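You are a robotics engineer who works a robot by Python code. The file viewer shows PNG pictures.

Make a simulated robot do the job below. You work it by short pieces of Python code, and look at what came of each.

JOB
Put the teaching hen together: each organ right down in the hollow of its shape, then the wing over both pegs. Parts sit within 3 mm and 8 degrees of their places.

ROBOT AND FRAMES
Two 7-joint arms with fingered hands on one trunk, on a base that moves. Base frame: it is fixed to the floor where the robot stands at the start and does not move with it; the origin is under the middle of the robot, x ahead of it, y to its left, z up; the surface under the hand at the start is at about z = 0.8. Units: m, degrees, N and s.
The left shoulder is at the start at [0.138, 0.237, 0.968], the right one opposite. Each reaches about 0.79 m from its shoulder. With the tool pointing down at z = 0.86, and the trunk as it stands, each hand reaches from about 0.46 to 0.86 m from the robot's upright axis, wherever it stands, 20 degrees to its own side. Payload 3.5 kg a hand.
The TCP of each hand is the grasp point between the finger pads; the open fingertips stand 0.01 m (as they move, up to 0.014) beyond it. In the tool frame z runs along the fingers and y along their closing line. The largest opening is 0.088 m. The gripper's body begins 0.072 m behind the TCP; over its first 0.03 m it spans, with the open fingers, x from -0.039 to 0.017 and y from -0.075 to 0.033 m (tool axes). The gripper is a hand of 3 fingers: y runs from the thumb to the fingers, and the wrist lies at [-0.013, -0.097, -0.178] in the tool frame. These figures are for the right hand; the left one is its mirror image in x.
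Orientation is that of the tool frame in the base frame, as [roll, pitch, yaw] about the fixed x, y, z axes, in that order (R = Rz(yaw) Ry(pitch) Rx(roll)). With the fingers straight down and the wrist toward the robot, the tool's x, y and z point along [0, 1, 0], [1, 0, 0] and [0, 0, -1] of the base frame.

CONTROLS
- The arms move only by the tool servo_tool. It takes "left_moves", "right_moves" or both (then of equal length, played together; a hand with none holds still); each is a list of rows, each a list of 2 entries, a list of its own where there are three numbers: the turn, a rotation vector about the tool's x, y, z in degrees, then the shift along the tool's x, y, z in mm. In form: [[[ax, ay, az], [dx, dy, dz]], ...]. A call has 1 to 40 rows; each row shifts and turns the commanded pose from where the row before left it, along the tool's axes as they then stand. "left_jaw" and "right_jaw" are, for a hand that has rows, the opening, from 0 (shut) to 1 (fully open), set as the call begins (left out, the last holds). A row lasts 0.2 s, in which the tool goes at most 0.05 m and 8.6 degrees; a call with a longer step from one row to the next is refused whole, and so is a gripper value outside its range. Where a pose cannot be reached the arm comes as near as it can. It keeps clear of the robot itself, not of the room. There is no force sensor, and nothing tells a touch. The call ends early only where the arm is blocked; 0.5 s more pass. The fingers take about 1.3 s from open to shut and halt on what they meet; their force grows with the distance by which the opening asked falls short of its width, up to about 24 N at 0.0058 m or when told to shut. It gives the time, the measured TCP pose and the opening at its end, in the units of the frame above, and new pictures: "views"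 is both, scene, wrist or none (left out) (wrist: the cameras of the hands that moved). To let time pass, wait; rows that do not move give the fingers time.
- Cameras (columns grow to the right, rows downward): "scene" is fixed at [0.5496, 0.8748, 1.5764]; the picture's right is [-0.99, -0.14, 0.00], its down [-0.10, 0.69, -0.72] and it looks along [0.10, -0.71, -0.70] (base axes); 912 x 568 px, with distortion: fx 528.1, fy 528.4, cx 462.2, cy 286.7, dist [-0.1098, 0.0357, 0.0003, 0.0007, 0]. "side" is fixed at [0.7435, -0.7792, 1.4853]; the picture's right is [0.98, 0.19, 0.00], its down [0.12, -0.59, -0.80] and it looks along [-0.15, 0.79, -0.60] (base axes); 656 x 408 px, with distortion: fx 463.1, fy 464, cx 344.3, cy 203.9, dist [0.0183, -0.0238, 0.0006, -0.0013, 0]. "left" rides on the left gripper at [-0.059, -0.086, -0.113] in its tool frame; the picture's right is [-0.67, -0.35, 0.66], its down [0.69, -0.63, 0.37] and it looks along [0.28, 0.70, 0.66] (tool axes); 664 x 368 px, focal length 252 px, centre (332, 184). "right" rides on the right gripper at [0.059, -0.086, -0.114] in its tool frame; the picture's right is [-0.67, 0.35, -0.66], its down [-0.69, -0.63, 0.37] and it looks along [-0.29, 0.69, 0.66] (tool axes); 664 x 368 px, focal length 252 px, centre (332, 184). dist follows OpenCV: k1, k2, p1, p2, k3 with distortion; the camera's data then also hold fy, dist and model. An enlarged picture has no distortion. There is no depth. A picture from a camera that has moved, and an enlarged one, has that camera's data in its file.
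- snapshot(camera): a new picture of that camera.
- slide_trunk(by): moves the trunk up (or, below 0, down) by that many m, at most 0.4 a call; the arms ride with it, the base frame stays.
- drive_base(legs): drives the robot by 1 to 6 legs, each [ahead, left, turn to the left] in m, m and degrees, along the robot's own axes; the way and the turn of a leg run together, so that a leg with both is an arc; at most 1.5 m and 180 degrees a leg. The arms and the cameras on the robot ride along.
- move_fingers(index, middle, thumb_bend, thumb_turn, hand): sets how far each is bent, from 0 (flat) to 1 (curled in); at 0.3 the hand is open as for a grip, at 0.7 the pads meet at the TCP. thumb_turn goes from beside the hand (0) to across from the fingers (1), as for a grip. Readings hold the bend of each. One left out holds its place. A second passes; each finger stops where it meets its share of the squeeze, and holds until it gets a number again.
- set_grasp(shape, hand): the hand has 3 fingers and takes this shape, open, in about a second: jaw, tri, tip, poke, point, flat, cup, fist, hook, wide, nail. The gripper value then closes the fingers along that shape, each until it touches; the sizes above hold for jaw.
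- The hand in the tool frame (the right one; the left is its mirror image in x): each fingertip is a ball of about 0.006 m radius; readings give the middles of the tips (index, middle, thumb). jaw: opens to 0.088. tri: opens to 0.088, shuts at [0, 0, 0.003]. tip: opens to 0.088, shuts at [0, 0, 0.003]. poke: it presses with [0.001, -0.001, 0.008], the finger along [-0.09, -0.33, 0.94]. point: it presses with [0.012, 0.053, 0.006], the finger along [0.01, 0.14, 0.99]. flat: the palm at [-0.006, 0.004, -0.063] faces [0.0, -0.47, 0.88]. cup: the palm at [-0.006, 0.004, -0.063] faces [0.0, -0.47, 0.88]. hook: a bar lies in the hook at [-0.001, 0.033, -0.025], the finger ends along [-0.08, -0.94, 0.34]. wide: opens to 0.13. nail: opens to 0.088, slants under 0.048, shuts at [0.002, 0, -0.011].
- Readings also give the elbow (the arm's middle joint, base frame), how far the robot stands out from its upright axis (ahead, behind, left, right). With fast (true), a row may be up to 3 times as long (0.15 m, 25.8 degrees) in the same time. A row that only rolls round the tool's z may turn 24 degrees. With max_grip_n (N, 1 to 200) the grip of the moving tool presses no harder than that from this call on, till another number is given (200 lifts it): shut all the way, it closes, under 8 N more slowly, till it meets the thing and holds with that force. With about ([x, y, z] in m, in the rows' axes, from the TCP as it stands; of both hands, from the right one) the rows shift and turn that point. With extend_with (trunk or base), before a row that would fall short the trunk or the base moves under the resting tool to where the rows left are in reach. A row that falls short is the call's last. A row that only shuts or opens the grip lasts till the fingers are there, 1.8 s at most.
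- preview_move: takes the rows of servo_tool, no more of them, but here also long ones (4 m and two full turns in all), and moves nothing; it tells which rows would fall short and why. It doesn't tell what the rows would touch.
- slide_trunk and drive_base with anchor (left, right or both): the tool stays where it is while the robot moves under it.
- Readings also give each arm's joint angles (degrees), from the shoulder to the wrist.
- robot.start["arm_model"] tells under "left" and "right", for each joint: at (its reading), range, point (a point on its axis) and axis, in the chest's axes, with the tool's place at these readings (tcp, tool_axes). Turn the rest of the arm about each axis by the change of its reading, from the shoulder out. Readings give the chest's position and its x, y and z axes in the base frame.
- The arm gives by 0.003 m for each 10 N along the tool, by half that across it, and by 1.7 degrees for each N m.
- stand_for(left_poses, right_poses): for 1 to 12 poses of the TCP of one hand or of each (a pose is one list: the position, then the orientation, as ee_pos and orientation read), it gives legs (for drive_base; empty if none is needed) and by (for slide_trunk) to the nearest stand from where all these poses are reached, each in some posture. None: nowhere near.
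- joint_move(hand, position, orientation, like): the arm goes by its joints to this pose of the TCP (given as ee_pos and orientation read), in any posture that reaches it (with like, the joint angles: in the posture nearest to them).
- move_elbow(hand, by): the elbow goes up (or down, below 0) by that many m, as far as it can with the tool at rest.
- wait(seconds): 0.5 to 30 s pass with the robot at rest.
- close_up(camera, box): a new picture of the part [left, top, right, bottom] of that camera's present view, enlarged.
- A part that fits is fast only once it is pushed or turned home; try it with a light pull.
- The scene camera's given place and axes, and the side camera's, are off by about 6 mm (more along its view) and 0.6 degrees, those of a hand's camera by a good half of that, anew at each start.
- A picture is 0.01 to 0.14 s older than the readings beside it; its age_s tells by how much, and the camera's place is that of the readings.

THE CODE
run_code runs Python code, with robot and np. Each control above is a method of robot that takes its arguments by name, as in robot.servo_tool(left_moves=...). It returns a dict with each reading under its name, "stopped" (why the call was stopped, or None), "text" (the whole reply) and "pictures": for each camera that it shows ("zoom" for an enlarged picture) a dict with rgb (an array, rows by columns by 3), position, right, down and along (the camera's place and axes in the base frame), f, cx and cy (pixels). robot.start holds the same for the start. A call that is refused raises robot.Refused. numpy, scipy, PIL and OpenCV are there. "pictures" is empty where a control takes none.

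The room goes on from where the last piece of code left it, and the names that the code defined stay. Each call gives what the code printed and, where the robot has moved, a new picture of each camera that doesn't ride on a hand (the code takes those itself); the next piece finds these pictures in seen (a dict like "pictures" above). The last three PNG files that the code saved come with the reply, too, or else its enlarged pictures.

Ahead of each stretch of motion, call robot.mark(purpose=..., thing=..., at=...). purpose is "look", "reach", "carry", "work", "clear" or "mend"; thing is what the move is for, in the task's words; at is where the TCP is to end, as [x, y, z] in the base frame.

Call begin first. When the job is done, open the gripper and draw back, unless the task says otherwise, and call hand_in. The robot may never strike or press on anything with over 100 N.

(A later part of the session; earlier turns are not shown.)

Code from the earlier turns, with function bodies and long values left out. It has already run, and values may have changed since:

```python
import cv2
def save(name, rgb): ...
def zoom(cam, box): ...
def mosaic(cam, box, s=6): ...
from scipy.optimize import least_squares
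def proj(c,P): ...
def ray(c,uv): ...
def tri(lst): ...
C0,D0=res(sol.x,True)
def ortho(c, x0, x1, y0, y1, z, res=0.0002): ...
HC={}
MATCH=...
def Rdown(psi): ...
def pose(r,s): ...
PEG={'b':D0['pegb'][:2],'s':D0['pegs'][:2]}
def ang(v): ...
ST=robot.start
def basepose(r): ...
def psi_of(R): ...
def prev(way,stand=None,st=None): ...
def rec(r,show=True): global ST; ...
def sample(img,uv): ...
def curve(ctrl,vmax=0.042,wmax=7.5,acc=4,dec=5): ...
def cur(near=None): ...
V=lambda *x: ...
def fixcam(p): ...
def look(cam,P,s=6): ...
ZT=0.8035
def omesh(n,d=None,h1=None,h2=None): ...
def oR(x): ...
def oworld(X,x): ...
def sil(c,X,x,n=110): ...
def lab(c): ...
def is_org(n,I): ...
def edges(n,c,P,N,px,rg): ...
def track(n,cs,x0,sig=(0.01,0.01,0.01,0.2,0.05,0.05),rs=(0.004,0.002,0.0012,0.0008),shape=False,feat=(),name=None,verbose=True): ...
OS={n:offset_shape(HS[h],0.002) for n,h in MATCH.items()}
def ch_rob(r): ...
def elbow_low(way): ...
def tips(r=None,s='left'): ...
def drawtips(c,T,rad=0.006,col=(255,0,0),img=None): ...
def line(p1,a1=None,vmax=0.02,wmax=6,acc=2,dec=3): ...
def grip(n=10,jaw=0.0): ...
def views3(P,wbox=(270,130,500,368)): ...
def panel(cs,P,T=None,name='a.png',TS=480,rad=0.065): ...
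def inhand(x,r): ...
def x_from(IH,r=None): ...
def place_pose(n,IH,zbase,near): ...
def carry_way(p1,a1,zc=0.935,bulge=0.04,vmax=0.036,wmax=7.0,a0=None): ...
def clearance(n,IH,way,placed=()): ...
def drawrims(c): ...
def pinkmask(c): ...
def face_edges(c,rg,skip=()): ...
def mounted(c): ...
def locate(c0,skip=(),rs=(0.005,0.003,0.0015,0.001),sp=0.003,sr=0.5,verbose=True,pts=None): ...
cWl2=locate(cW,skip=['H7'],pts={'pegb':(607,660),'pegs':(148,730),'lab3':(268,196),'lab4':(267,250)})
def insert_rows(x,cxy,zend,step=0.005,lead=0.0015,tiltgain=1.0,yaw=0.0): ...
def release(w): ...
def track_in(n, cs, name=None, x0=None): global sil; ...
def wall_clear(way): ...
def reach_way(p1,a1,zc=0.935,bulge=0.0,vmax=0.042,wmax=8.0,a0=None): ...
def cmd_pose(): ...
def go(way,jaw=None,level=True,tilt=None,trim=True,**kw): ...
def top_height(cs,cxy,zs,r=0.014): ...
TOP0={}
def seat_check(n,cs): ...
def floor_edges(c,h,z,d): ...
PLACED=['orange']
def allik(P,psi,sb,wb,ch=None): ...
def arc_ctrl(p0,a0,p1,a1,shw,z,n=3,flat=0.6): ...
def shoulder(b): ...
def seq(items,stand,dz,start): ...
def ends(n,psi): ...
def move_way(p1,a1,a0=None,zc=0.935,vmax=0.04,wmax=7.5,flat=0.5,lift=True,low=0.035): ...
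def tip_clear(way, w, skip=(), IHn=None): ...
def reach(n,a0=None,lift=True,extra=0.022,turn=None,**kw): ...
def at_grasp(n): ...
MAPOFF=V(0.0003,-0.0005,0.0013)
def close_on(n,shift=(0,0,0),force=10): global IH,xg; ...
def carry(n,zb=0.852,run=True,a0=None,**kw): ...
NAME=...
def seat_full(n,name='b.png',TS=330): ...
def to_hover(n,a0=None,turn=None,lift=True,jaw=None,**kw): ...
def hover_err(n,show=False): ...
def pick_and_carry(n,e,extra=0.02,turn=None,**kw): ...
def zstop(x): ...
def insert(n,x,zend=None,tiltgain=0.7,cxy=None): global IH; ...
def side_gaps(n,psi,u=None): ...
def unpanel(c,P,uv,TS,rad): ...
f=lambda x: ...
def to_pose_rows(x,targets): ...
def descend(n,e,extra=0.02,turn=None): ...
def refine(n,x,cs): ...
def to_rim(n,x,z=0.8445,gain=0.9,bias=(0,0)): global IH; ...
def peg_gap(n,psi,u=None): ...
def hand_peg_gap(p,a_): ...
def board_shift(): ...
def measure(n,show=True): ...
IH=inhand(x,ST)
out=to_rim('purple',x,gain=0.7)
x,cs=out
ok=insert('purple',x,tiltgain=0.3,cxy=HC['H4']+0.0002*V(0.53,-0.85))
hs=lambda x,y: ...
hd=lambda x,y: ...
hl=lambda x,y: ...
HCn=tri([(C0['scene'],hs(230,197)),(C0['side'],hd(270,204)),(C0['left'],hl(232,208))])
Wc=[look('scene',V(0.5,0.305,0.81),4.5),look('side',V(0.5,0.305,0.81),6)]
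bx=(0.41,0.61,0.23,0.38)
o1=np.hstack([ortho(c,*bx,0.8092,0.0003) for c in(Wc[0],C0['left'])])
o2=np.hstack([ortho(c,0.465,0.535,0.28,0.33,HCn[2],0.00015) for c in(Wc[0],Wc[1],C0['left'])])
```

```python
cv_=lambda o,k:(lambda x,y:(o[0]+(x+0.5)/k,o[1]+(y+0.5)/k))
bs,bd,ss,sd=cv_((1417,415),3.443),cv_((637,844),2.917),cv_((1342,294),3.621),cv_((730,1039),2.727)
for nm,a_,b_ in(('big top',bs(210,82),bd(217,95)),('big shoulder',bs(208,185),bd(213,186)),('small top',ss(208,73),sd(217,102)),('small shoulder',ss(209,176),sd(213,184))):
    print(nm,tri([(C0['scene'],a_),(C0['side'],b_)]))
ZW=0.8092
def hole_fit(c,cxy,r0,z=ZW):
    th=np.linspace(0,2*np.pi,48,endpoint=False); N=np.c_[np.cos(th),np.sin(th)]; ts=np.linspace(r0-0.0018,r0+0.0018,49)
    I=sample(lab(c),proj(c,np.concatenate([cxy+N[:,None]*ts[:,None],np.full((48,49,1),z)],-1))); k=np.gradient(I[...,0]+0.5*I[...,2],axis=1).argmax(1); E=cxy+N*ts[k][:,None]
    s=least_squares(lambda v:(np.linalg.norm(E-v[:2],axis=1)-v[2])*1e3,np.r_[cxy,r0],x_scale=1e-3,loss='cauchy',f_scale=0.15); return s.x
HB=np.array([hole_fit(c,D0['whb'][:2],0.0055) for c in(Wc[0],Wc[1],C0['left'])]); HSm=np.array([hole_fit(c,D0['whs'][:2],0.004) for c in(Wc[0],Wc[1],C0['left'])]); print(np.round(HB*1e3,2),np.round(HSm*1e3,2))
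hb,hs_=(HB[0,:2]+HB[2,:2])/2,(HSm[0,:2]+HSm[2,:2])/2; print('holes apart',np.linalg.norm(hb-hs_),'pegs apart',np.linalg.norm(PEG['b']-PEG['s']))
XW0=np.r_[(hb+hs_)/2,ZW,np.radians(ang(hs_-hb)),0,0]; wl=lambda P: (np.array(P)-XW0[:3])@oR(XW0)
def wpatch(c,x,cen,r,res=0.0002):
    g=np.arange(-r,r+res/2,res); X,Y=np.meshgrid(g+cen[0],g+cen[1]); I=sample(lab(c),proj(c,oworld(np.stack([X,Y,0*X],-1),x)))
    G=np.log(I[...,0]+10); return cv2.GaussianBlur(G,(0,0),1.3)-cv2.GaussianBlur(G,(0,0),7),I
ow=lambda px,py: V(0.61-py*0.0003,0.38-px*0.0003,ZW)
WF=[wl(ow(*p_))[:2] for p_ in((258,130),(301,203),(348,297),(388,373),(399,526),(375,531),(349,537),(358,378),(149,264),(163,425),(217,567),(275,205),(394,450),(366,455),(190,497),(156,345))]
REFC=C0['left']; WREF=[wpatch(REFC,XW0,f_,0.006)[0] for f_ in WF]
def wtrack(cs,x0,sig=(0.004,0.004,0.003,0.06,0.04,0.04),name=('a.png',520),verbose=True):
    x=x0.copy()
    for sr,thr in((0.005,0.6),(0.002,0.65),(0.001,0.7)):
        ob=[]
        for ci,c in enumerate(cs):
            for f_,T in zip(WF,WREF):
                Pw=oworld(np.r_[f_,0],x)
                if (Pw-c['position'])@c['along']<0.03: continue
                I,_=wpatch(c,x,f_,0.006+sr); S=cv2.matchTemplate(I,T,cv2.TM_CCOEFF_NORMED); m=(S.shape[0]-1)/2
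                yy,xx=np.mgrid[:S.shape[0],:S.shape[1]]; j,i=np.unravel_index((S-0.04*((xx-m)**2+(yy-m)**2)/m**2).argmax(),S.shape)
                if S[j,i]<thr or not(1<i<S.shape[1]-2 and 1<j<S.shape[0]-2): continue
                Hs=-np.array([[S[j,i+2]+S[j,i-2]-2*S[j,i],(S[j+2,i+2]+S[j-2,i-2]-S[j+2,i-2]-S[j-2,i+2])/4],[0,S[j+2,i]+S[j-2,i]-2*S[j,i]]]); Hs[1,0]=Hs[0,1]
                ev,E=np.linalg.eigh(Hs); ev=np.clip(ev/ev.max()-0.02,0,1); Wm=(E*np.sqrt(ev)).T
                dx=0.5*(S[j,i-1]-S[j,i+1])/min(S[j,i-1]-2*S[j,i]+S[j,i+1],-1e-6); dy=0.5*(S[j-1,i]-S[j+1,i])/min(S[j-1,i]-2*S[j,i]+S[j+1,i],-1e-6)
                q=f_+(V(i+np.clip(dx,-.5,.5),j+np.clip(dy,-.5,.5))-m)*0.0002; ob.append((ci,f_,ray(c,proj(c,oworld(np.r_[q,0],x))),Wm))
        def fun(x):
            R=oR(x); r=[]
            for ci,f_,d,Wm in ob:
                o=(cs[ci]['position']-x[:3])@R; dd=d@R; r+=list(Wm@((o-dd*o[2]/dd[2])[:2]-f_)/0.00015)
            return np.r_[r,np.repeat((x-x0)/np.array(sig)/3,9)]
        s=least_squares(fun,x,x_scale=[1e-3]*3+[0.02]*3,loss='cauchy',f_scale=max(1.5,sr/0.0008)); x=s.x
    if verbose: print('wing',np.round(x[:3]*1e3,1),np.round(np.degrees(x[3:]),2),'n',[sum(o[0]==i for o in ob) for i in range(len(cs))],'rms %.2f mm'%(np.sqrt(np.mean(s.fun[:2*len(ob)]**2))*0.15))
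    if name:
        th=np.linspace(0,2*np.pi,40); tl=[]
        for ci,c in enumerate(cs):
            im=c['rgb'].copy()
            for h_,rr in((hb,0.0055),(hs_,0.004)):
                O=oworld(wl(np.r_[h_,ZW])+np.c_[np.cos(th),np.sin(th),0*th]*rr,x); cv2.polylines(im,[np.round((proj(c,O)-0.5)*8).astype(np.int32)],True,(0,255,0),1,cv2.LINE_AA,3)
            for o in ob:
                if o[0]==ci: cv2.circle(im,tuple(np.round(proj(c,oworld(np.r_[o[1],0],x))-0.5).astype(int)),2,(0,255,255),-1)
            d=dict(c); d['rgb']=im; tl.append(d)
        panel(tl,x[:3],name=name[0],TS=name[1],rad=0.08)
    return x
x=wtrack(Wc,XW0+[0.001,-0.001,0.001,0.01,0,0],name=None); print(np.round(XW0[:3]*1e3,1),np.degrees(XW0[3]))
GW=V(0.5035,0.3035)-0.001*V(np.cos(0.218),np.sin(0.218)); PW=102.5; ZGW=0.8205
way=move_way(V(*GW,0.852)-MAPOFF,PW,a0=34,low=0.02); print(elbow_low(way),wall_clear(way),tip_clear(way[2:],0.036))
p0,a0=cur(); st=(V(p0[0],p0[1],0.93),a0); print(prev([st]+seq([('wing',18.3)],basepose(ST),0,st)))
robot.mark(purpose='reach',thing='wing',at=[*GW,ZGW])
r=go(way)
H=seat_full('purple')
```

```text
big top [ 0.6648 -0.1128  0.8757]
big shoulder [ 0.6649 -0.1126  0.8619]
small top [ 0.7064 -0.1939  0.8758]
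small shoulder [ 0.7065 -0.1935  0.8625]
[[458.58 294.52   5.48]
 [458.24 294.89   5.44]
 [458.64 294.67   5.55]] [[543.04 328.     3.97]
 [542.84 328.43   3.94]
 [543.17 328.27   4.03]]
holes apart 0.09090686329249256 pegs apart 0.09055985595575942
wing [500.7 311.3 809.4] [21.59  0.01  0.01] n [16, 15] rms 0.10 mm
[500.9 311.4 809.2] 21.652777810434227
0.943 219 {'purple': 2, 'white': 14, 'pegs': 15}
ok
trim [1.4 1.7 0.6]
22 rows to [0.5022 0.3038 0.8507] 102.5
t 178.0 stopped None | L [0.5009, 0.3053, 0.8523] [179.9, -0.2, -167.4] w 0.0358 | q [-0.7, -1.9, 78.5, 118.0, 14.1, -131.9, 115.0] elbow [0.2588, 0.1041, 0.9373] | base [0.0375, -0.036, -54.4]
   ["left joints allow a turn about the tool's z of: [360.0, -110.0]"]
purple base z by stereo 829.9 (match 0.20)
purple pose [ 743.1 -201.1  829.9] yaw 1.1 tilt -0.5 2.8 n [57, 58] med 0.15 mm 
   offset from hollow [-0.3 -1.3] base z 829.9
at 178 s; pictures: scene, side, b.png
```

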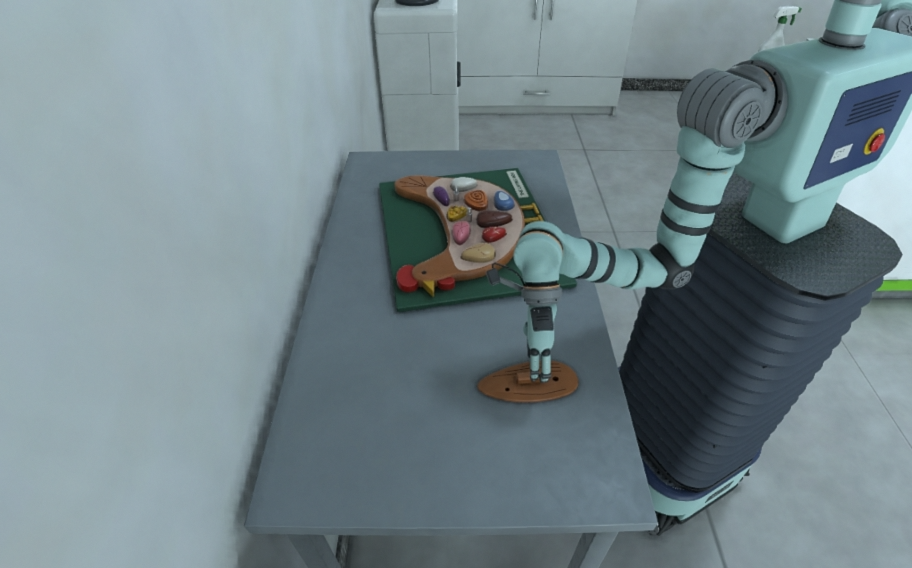

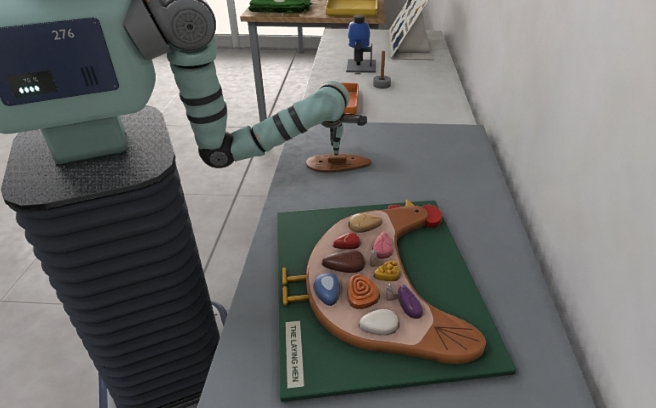

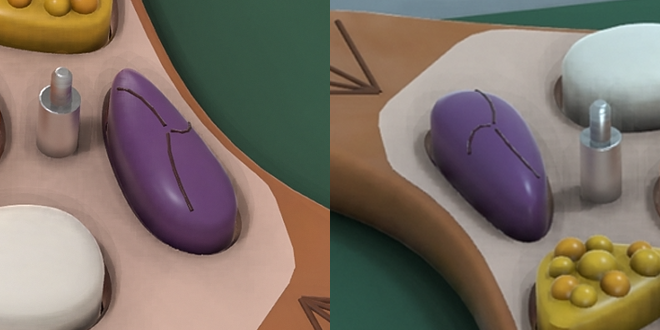

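```python
MA=mosaic('side',[303,203,435,345]); MB=mosaic('scene',[425,170,530,270]); HH=[fixcam(MA),fixcam(MB)]
def seat_all(HH):
    global sil
    for n in MATCH:
        z,q=top_height(HH,HC[MATCH[n]],np.arange(0.855,0.866,0.0002)); s0=sil
        def s1_(c,X,x,n_=130):
            P,N,A,B,f=s0(c,X,x,n_); k=(X[A,2]*(1-f)+X[B,2]*f)>0.0155; return P[k],N[k],A[k],B[k],f[k]
        sil=s1_
        try: x,_=track(n,HH,np.r_[HC[MATCH[n]],0.830,0,0,0],sig=(0.003,0.003,0.003,0.1,0.002,0.002),rs=(0.002,0.0012,0.0008),verbose=False)
        finally: sil=s0
        print('%-7s offset'%n,np.round((x[:2]-HC[MATCH[n]])*1e3,1),'yaw %.1f base z %.1f; stereo %.1f (%.2f)'%(np.degrees(x[3]),x[2]*1e3,(z-(TOP0[n][0]-ZT))*1e3,q))
seat_all(HH); save('b.png',MA['rgb'])
cw=mounted(zoom('left',(270,90,600,368))); xw=wtrack([cw],XW0,sig=(0.004,0.004,0.003,0.03,0.003,0.003),name=('a.png',420)); e=XW0[:3]-xw[:3]; print('TCP in map = readings +',(MAPOFF+e)*1e3)
```

```text
pink    offset [ 0.7 -0. ] yaw 0.9 base z 829.0; stereo 829.7 (0.44)
red     offset [ 0.3 -0. ] yaw 0.4 base z 830.1; stereo 829.7 (0.33)
purple  offset [ 0.6 -1.2] yaw 0.5 base z 829.8; stereo 829.9 (0.21)
brown   offset [ 0.7 -0.9] yaw 0.3 base z 829.8; stereo 830.1 (0.10)
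tan     offset [ 0.3 -0.5] yaw -1.6 base z 830.3; stereo 830.1 (0.35)
white   offset [-0.  -0.3] yaw -0.1 base z 830.4; stereo 834.5 (0.33)
orange  offset [ 0.3 -0.5] yaw 2.0 base z 829.3; stereo 829.9 (0.66)
blue    offset [0.5 0.6] yaw 0.8 base z 829.9; stereo 830.1 (0.89)
yellow  offset [0.8 0.6] yaw -1.6 base z 829.8; stereo 830.3 (0.27)
wing [501.2 310.1 808.8] [21.41  0.02  0.04] n [15] rms 0.04 mm
TCP in map = readings + [-0.0565  0.8009  1.7095]
at 178 s; pictures: b.png, a.png
```

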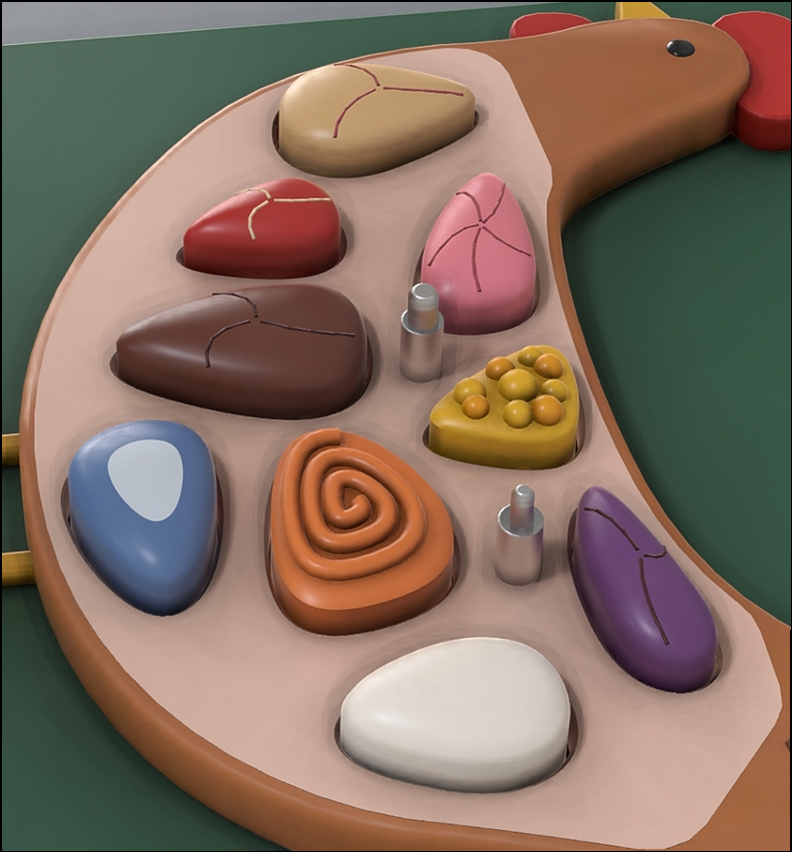

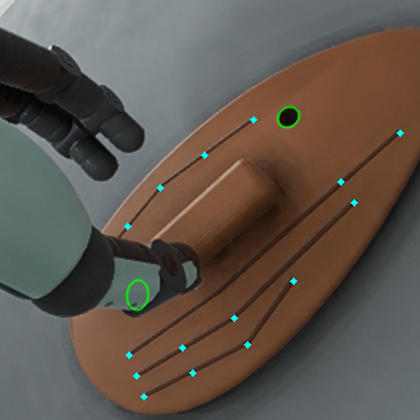

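```python
r=go(line(V(*GW,0.8208)-MAPOFF-0.5*e,PW,vmax=0.014),jaw=0.036/0.088)
cw=mounted(zoom('left',(270,90,600,368))); xw=wtrack([cw],XW0,sig=(0.004,0.004,0.003,0.03,0.003,0.003),name=None); e=XW0[:3]-xw[:3]
p,R=pose(ST,'left'); pm=p+MAPOFF+e; print('TCP in map',pm,'aim',GW)
if r and not r['stopped'] and 0.8185<pm[2]<0.8235 and np.linalg.norm(pm[:2]-GW)<0.004:
    r=grip(14); print(ST['left_fingertips'])
    p,R=pose(ST,'left'); G=[look('scene',p,4.5),look('side',p)]; xg=wtrack(G,XW0,name=('a.png',480))
    cwg=mounted(zoom('left',(270,90,600,368))); xw=wtrack([cwg],xg,name=None); STg=ST
```

```text
trim [-0.7  0.8  1.7]
4 rows to [0.5024 0.3031 0.8193] 102.5
t 179.1 stopped None | L [0.5016, 0.3038, 0.8209] [179.9, -0.2, -167.4] w 0.0358 | q [-7.6, -1.7, 70.6, 113.1, 18.2, -129.5, 123.8] elbow [0.2418, 0.1304, 0.9358] | base [0.0375, -0.036, -54.4]
   ["left joints allow a turn about the tool's z of: [110.0, -100.0]"]
wing [500.4 311.9 810. ] [21.39  0.01 -0.01] n [12] rms 0.05 mm
TCP in map [0.5024 0.3028 0.8214] aim [0.5025 0.3033]
t 180.8 stopped None | L [0.5017, 0.3037, 0.8209] [179.9, -0.1, -167.4] w 0.0116 | q [-7.5, -1.7, 70.7, 113.2, 18.3, -129.4, 123.7] elbow [0.2418, 0.1304, 0.9358] | base [0.0375, -0.036, -54.4]
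   ["left joints allow a turn about the tool's z of: [110.0, -100.0]"]
[[-0.0047, 0.0109, 0.0033], [0.0092, 0.0115, 0.0025], [0.0006, -0.0119, 0.0029]]
wing [500.7 310.7 809.3] [22.3   0.06 -0.  ] n [12, 14] rms 0.04 mm
wing [500.5 311.  810.2] [22.17  0.24  0.2 ] n [12] rms 0.04 mm
at 181 s; pictures: scene, side, a.png
```

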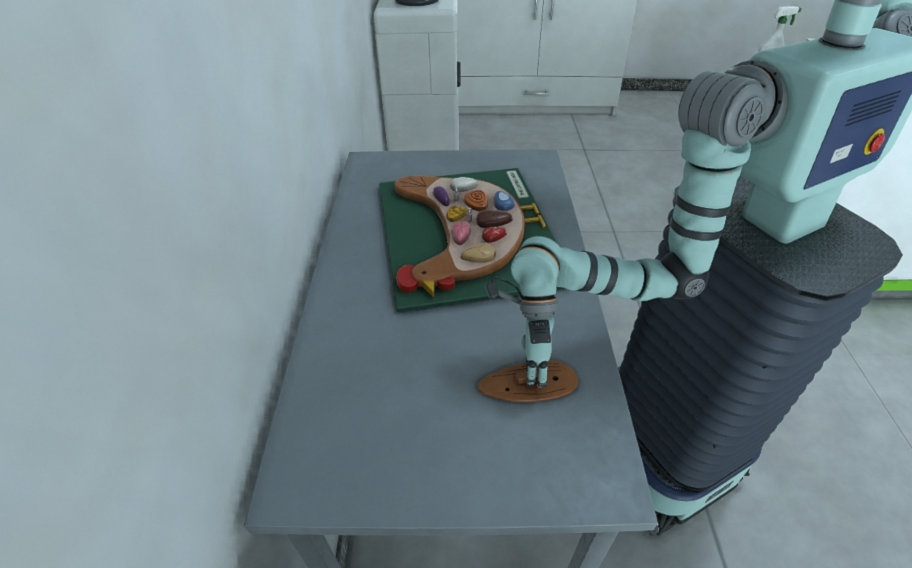

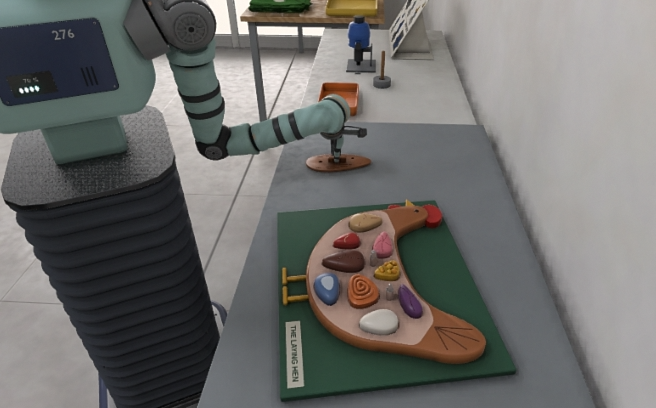

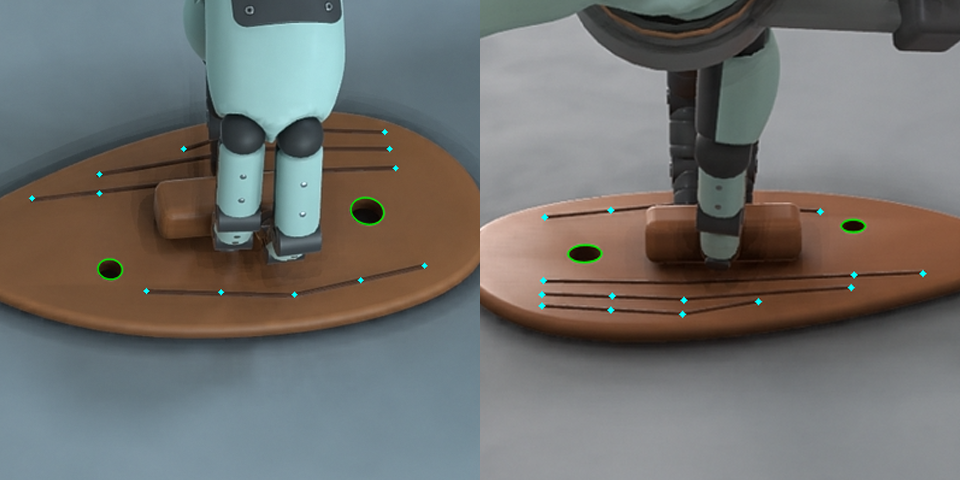

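```python
PEG={'b':V(0.66485,-0.1127),'s':V(0.70645,-0.1937)}
XT=np.r_[(PEG['b']+PEG['s'])/2,0.8682,np.radians(ang(PEG['s']-PEG['b'])),0,0]
IH=inhand(xg,ST); print(IH[0])
def wing_place(z):
    Rt=oR(XT)@IH[1].T; a_=psi_of(Rt); return np.r_[XT[:2],z]-Rdown(a_)@IH[0]-MAPOFF,a_
p1,a1=wing_place(0.894); way=move_way(p1,a1,a0=102.5,zc=0.955,vmax=0.034,wmax=6.5,low=0.02); print(len(way),elbow_low(way),wall_clear(way),a1); print(np.round([np.r_[p,a_] for p,a_ in way[::2]],3))
robot.mark(purpose='carry',thing='wing',at=wing_place(0.8682)[0].tolist())
r=go(way)
def wing_measure():
    xp=x_from(IH); P=xp[:3]; cs=[look('side',P,4.6),look('scene',P,6)]; print('by readings',np.round((xp[:2]-XT[:2])*1e3,1),round(xp[2]*1e3,1),np.round(np.degrees(xp[3:]-XT[3:]),1))
    x=wtrack(cs,xp,name=('a.png',600))
    for k,h_ in(('b',hb),('s',hs_)):
        q=oworld(wl(np.r_[h_,ZW-0.006]),x); print('  hole',k,'underside off peg',np.round((q[:2]-PEG[k])*1e3,2),'z %.1f'%(q[2]*1e3))
    return x,cs
if r and not r['stopped']: x,cs=wing_measure()
```

```text
[-0.0004  0.0075  0.0129]
23 0.941 276 17.479843465261297
[[  0.502   0.304   0.832 102.599]
 [  0.502   0.303   0.887 102.406]
 [  0.515   0.284   0.947  98.298]
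 [  0.55    0.232   0.965  86.983]
 [  0.583   0.175   0.969  75.27 ]
 [  0.612   0.115   0.97   63.824]
 [  0.635   0.053   0.969  52.616]
 [  0.653  -0.011   0.967  41.557]
 [  0.666  -0.075   0.963  30.621]
 [  0.675  -0.134   0.952  20.858]
 [  0.678  -0.154   0.922  17.536]
 [  0.678  -0.155   0.906  17.48 ]]
trim [-0.5  0.4 -1.3]
23 rows to [ 0.678  -0.1546  0.9056] 17.5
t 185.7 stopped None | L [0.6778, -0.1528, 0.9064] [-180.0, 0.1, 107.7] w 0.0116 | q [23.1, 11.8, 19.8, 97.4, 15.2, -119.9, 90.1] elbow [0.3812, 0.0019, 0.9705] | base [0.0375, -0.036, -54.4]
   ["left joints allow a turn about the tool's z of: [320.0, -90.0]"]
by readings [-0.2  1.8] 894.8 [ 0.2 -0.2 -0. ]
wing [ 685.3 -151.2  896.6] [-60.4    0.96   0.82] n [12, 14] rms 0.05 mm
  hole b underside off peg [-2.1   1.06] z 891.6
  hole s underside off peg [1.19 3.04] z 889.6
at 186 s; pictures: scene, side, a.png
```

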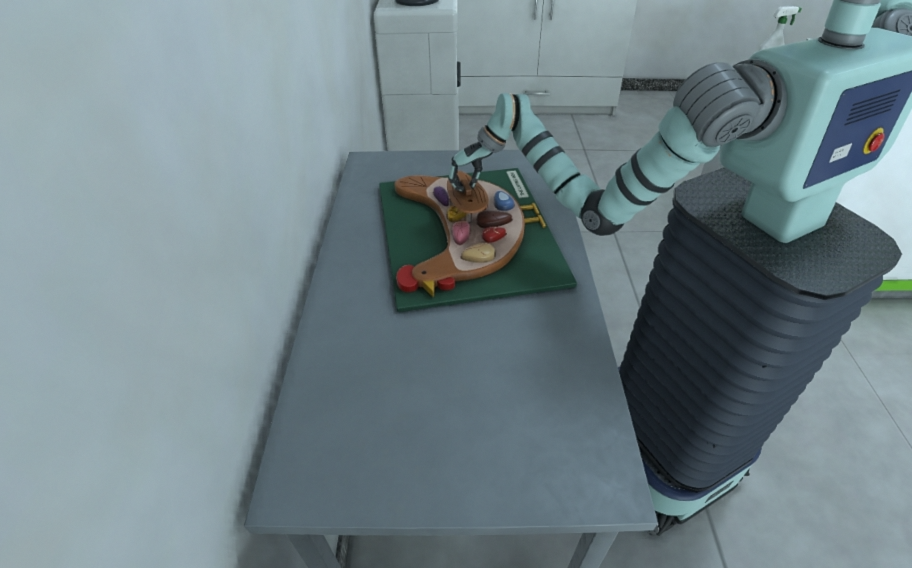

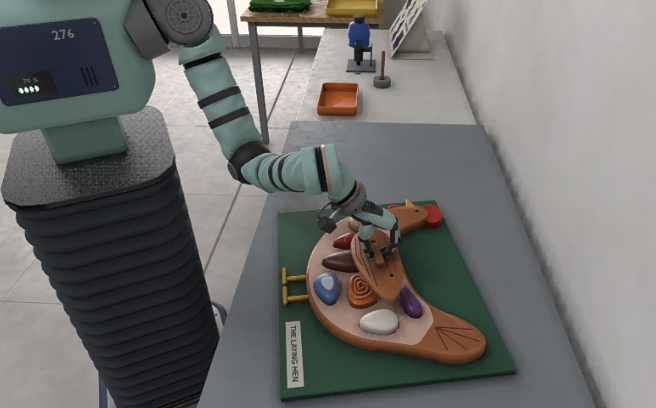

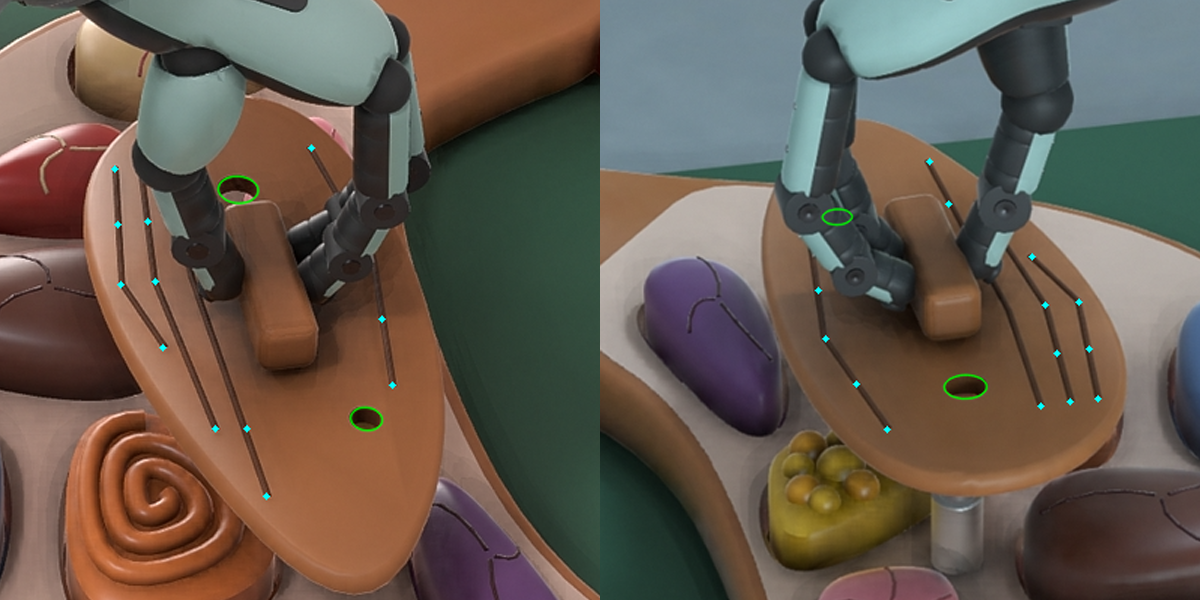

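```python
def wing_to(x,z,us,gain=1.0):
    global IH
    IH=inhand(x,ST); xt=XT.copy(); xt[2]=z; d=(xt-x)*np.r_[gain,gain,1,gain,gain,gain]
    rows=to_pose_rows(x,[x+d*np.r_[u,u,v,u,u,u] for u,v in us]); t=robot.preview_move(left_moves=rows)['text'].split('\n')[0]
    if 'short' in t: print('NOT RUN',t); return None
    return rec(robot.servo_tool(left_moves=rows))
r=wing_to(x,0.885,((0.5,0.3),(1,0.65),(1,0.9),(1,1)))
x,cs=wing_measure()
```

```text
t 186.8 stopped None | L [0.6782, -0.156, 0.8936] [179.7, 1.3, 105.2] w 0.0116 | q [20.9, 13.0, 18.0, 97.2, 15.6, -115.2, 88.7] elbow [0.3819, 0.0172, 0.9699] | base [0.0375, -0.036, -54.4]
   ["left joints allow a turn about the tool's z of: [310.0, -90.0]"]
by readings [ 0.2 -1.8] 883.8 [-0.1 -0.1  0.2]
wing [ 686.3 -153.4  884. ] [-62.85   0.16   0.1 ] n [11, 14] rms 0.06 mm
  hole b underside off peg [ 0.72 -0.2 ] z 878.1
  hole s underside off peg [ 0.6  -0.09] z 877.8
at 187 s; pictures: scene, side, a.png
```

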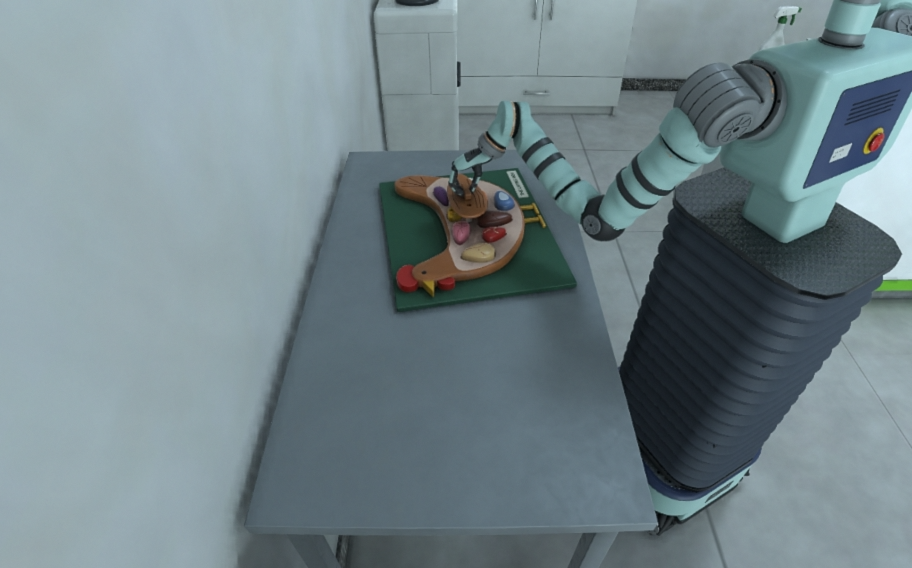

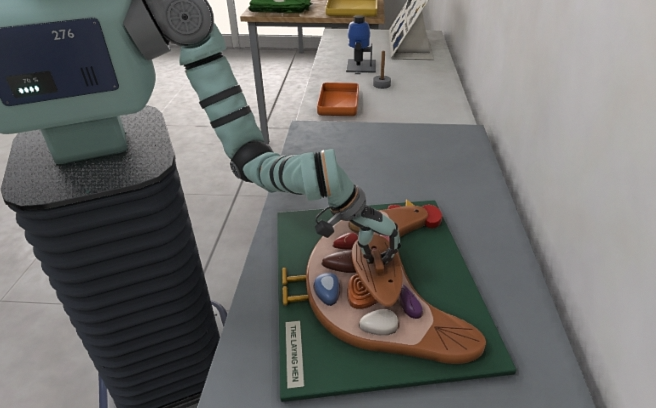

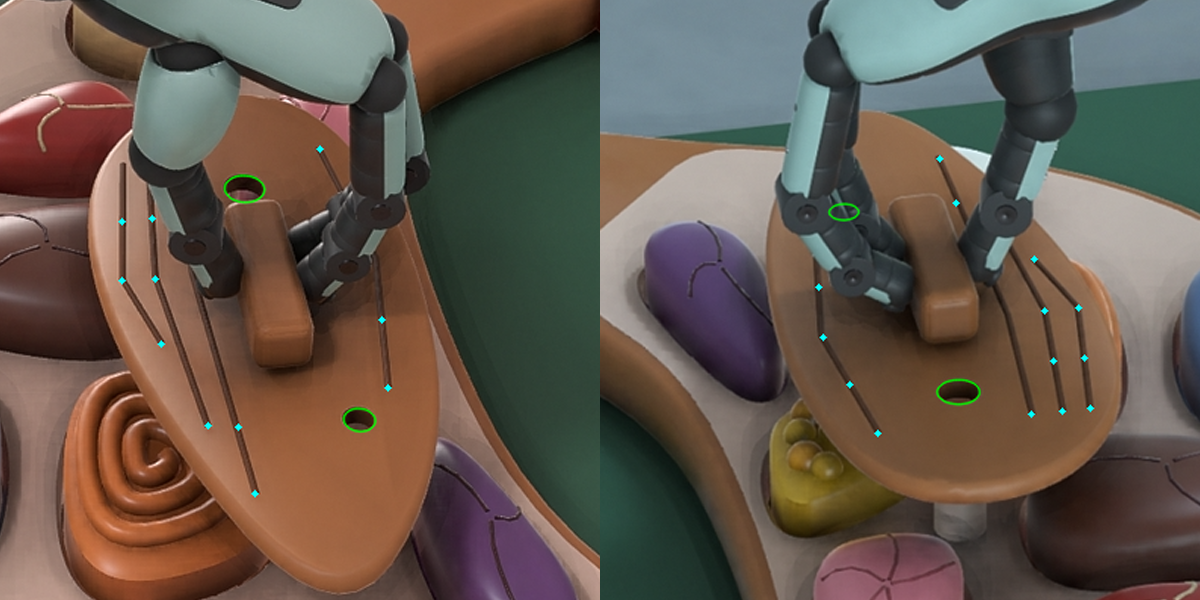

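```python
r=wing_to(x,0.877,((0.8,0.25),(1,0.62),(1,1)),gain=0.8)
x,cs=wing_measure()
if abs(x[2]-0.877)<0.0022 and abs(np.degrees(x[4:6])).max()<1.5 and not r['stopped']:
    r=wing_to(x,0.8672,((0.5,0.35),(1,0.68),(1,0.9),(1,1)),gain=0.5)
    x,cs=wing_measure()
```

```text
t 187.8 stopped None | L [0.6771, -0.1558, 0.8882] [179.7, 1.3, 105.2] w 0.0116 | q [20.3, 13.0, 17.6, 96.6, 15.2, -113.9, 88.8] elbow [0.3819, 0.0213, 0.966] | base [0.0375, -0.036, -54.4]
   ["left joints allow a turn about the tool's z of: [310.0, -90.0]"]
by readings [-0.4  0. ] 878.6 [-0.   0.2  0.1]
wing [ 685.4 -152.9  877.1] [-62.82   0.08   0.04] n [11, 14] rms 0.06 mm
  hole b underside off peg [-0.25  0.22] z 871.2
  hole s underside off peg [-0.32  0.35] z 871.1
t 188.6 stopped None | L [0.6781, -0.1556, 0.8801] [179.1, 1.8, 105.2] w 0.0119 | q [19.4, 13.3, 16.7, 95.8, 14.3, -111.5, 89.2] elbow [0.3807, 0.0251, 0.9678] | base [0.0376, -0.036, -54.4]
   ["left joints allow a turn about the tool's z of: [200.0, -90.0]"]
by readings [0.9 0.4] 869.1 [ 0.  -0.2 -0.7]
wing [ 685.8 -152.9  869.6] [-62.83   0.41  -0.96] n [11, 13] rms 0.07 mm
  hole b underside off peg [0.26 0.3 ] z 863.6
  hole s underside off peg [0.17 0.43] z 863.7
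at 189 s; pictures: scene, side, a.png
```

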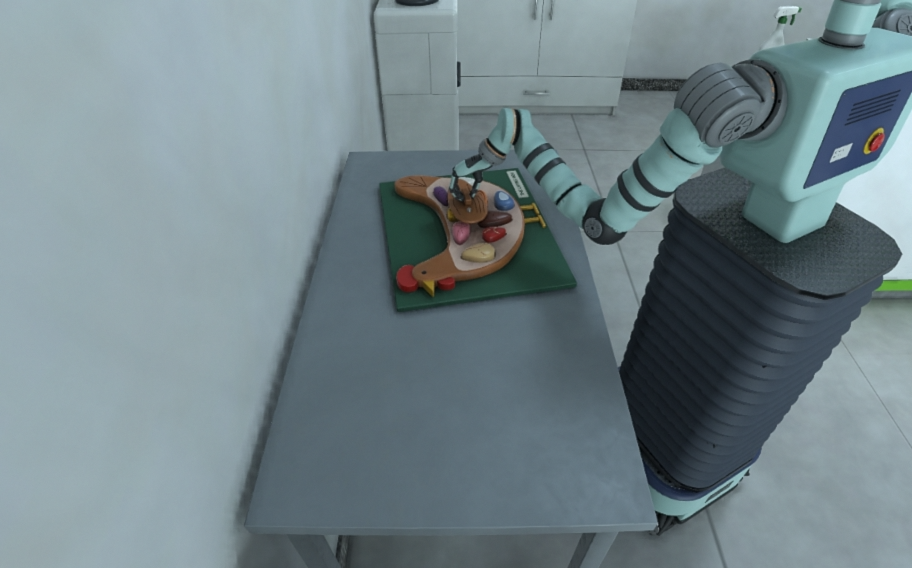

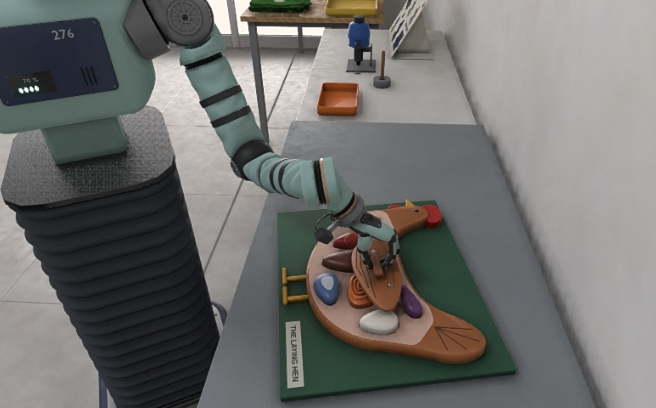

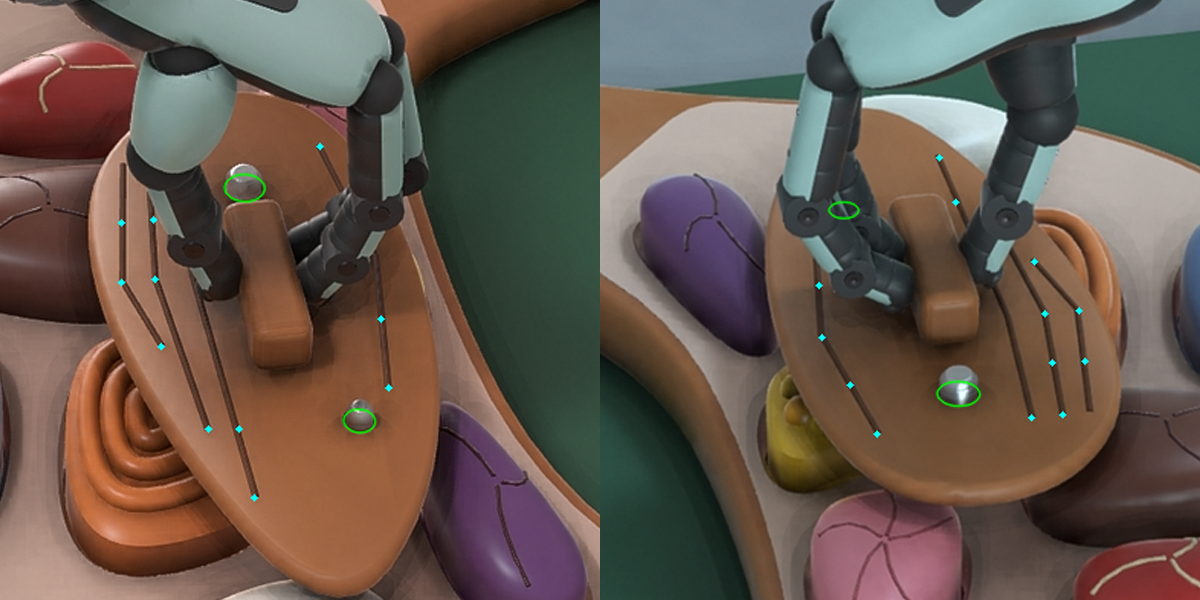

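```python
th=np.linspace(0,2*np.pi,60); tl=[]
for c in(cWl2,HH[0]):
    for k in('s','b'):
        P=np.r_[PEG[k],0.863]; u=proj(c,P); R_=0.013*c['f']/((P-c['position'])@c['along'])*(1.35 if c is cWl2 else 1); TS=360; kk=TS/(2*R_)
        t=cv2.warpAffine(c['rgb'],np.array([[kk,0,TS/2-kk*(u[0]-0.5)-0.5],[0,kk,TS/2-kk*(u[1]-0.5)-0.5]]),(TS,TS),flags=cv2.INTER_CUBIC)
        for z,col in((0.8635,(0,255,0)),(0.8605,(255,0,0))):
            O=proj(c,np.c_[PEG[k]+0.0064*np.c_[np.cos(th),np.sin(th)],np.full(60,z)]); cv2.polylines(t,[np.round(((O-u)*kk+TS/2-0.5)*8).astype(np.int32)],True,col,1,cv2.LINE_AA,3)
        tl.append(t)
save('a.png',np.hstack(tl))
```

```text
at 189 s; pictures: a.png
```

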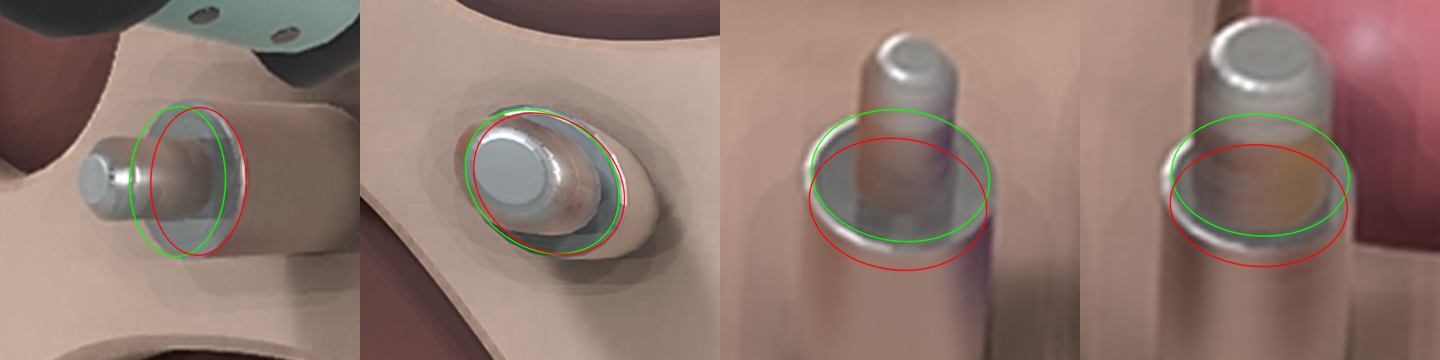

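```python
END=V(0.56,0.10,1.03)
robot.mark(purpose='clear',thing='wing',at=END.tolist())
r=release(0.036)
p0,a0=cur(); way=curve([(p0,a0),(p0+[0,0,0.05],a0),(p0+[0,0,0.11],a0),(END,a0)],vmax=0.038,acc=4,dec=4); print(elbow_low(way))
r=go(way,jaw=1.0,trim=False)
x=wtrack([look('side',XT[:3],4.6),look('scene',XT[:3],6)],XT+[0,0,0.001,0,0,0],name=None); print('wing off',np.round((x[:2]-XT[:2])*1e3,2),np.round(np.degrees(x[3:]-XT[3:]),2))
MA2=mosaic('side',[303,203,435,345]); MB2=mosaic('scene',[425,170,530,270]); save('a.png',MA2['rgb']); save('b.png',MB2['rgb'])
# the organs' uncovered parts against the pictures taken before the wing went on
for n in MATCH:
    o=[]
    for c0,c1 in((HH[0],fixcam(MA2)),(HH[1],fixcam(MB2))):
        I=[cv2.cvtColor(ortho(c,HC[MATCH[n]][0]-0.04,HC[MATCH[n]][0]+0.04,HC[MATCH[n]][1]-0.04,HC[MATCH[n]][1]+0.04,0.853,0.0002),cv2.COLOR_RGB2GRAY).astype(np.float32) for c in(c0,c1)]
        I=[cv2.GaussianBlur(i,(0,0),1.5)-cv2.GaussianBlur(i,(0,0),6) for i in I]; m=np.zeros(I[0].shape,np.uint8)
        cv2.fillPoly(m,[np.round(np.c_[0.04-OS[n][:,1],0.04-OS[n][:,0]]/0.0002).astype(np.int32)],1); T=(I[0]*m)[15:-15,15:-15]
        S=cv2.matchTemplate(I[1],T,cv2.TM_CCORR); j,i=np.unravel_index(S.argmax(),S.shape); o.append((round(-(int(j)-15)*0.2,1),round(-(int(i)-15)*0.2,1),round(float(S.max()/(T*T).sum()),2)))
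    print(n,o)
print(board_shift())
```

```text
t 190.0 stopped None | L [0.6792, -0.1549, 0.8775] [179.2, 1.8, 105.3] w 0.0352 | q [19.2, 13.2, 16.7, 95.7, 14.2, -111.2, 89.3] elbow [0.3782, 0.0254, 0.9635] | base [0.0375, -0.036, -54.4]
   ["left joints allow a turn about the tool's z of: [200.0, -90.0]"]
0.951
NOT RUN: left hand would fall short: row 12, 13 (row 12: joint 1, 4 at its end (1 is at the shoulder); short by 0.013 m and 0.0 degrees; the last pose is in reach with the trunk moved by 0.05 m; with extend_with the robot looks for a place from which the rows are in reach)
wing [ 685.4 -153.1  869.6] [-62.79   0.65  -1.27] n [8, 12] rms 0.07 mm
wing off [-0.21  0.13] [ 0.03  0.65 -1.27]
pink [(-0.2, 0.0, 0.04), (0.0, 0.0, 0.67)]
red [(0.0, 0.0, 0.8), (0.0, 0.0, 0.88)]
purple [(0.0, 0.0, 0.64), (0.0, 0.0, 0.64)]
brown [(0.0, 0.0, 0.87), (0.0, 0.0, 0.61)]
tan [(1.4, -0.2, 0.09), (0.0, 0.0, 1.01)]
white [(0.0, 0.2, 0.88), (0.6, -1.2, 0.8)]
orange [(-0.2, -0.2, 0.48), (-0.4, 0.8, 0.17)]
blue [(0.0, 0.0, 0.96), (0.0, 0.0, 0.98)]
yellow [(-0.2, 3.0, 0.04), (-0.2, -0.2, 0.06)]
[('side', np.float64(0.0), np.float64(0.0), 0.99), ('side', np.float64(0.0), np.float64(0.0), 0.97), ('scene', np.float64(0.0), np.float64(0.0), 0.98), ('side', np.float64(0.0), np.float64(0.0), 1.0)]
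at 190 s; pictures: scene, side, a.png, b.png
```

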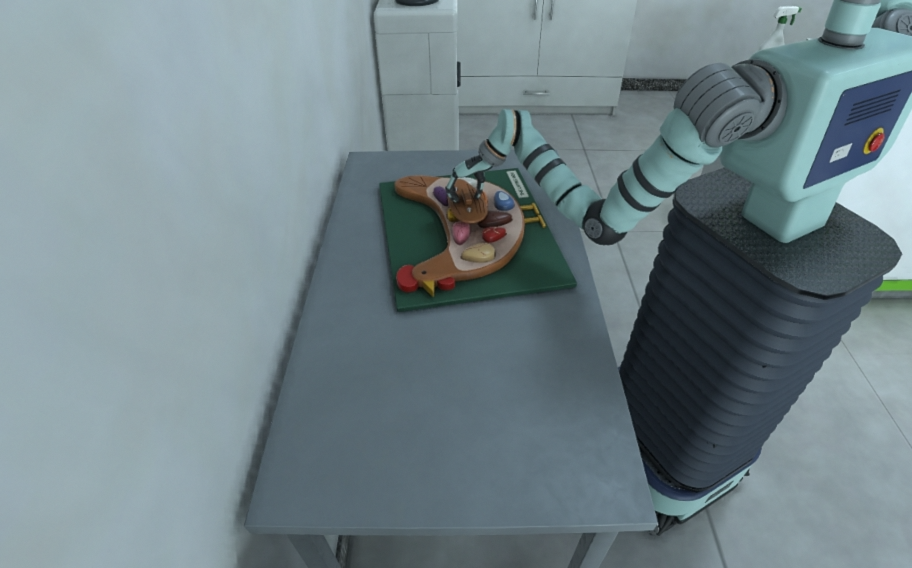

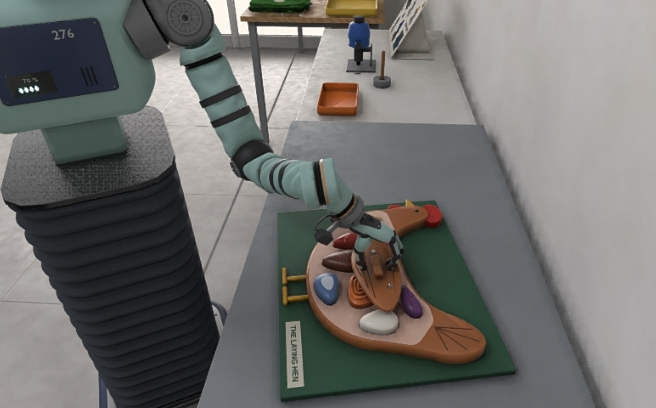

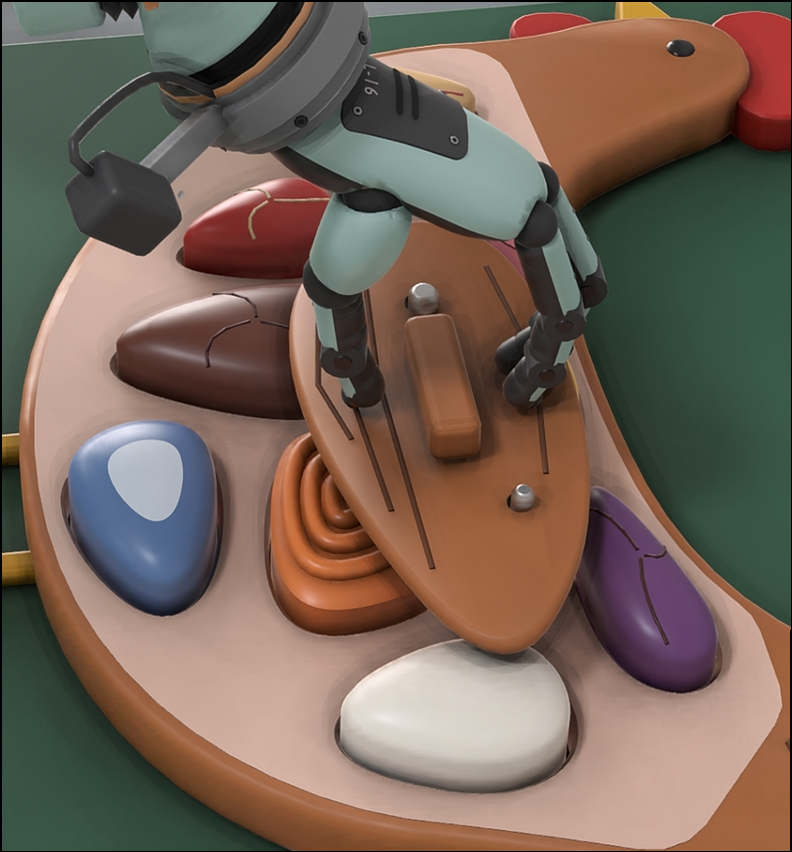

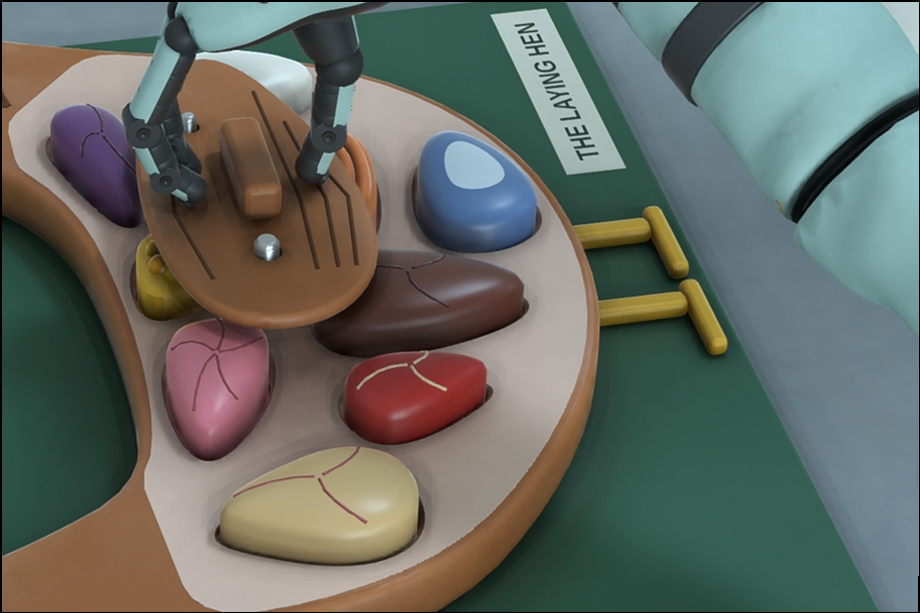

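```python
END=V(0.65,0.12,1.01)
robot.mark(purpose='clear',thing='wing',at=END.tolist())
p0,a0=cur(); way=curve([(p0,a0),(p0+[0,0,0.05],a0),(p0+[0,0,0.11],a0),(END,a0+15)],vmax=0.038,acc=4,dec=4); print(elbow_low(way))
r=go(way,jaw=1.0,trim=False)
MA2=mosaic('side',[303,203,435,345]); MB2=mosaic('scene',[425,170,530,270])
x=wtrack([fixcam(MA2),fixcam(MB2)],XT+[0,0,0.001,0,0,0],name=None); print('wing off',np.round((x[:2]-XT[:2])*1e3,2),'top z %.1f'%(x[2]*1e3),np.round(np.degrees(x[3:]-XT[3:]),2))
save('a.png',MA2['rgb']); save('b.png',MB2['rgb'])
```

```text
0.963
12 rows to [0.65 0.12 1.01] 30.3
t 192.8 stopped None | L [0.6507, 0.1193, 1.0105] [-180.0, -0.1, 119.9] w 0.0816 | q [17.3, 14.4, 61.1, 128.8, 37.0, -146.5, 70.4] elbow [0.3835, 0.056, 0.9652] | base [0.0375, -0.036, -54.4]
   ["left joints allow a turn about the tool's z of: [170.0, -130.0]"]
wing [ 685.2 -152.8  869.8] [-62.75   1.17  -2.22] n [16, 6] rms 0.12 mm
wing off [-0.49  0.41] top z 869.8 [ 0.07  1.17 -2.22]
at 194 s; pictures: scene, side, a.png, b.png
```

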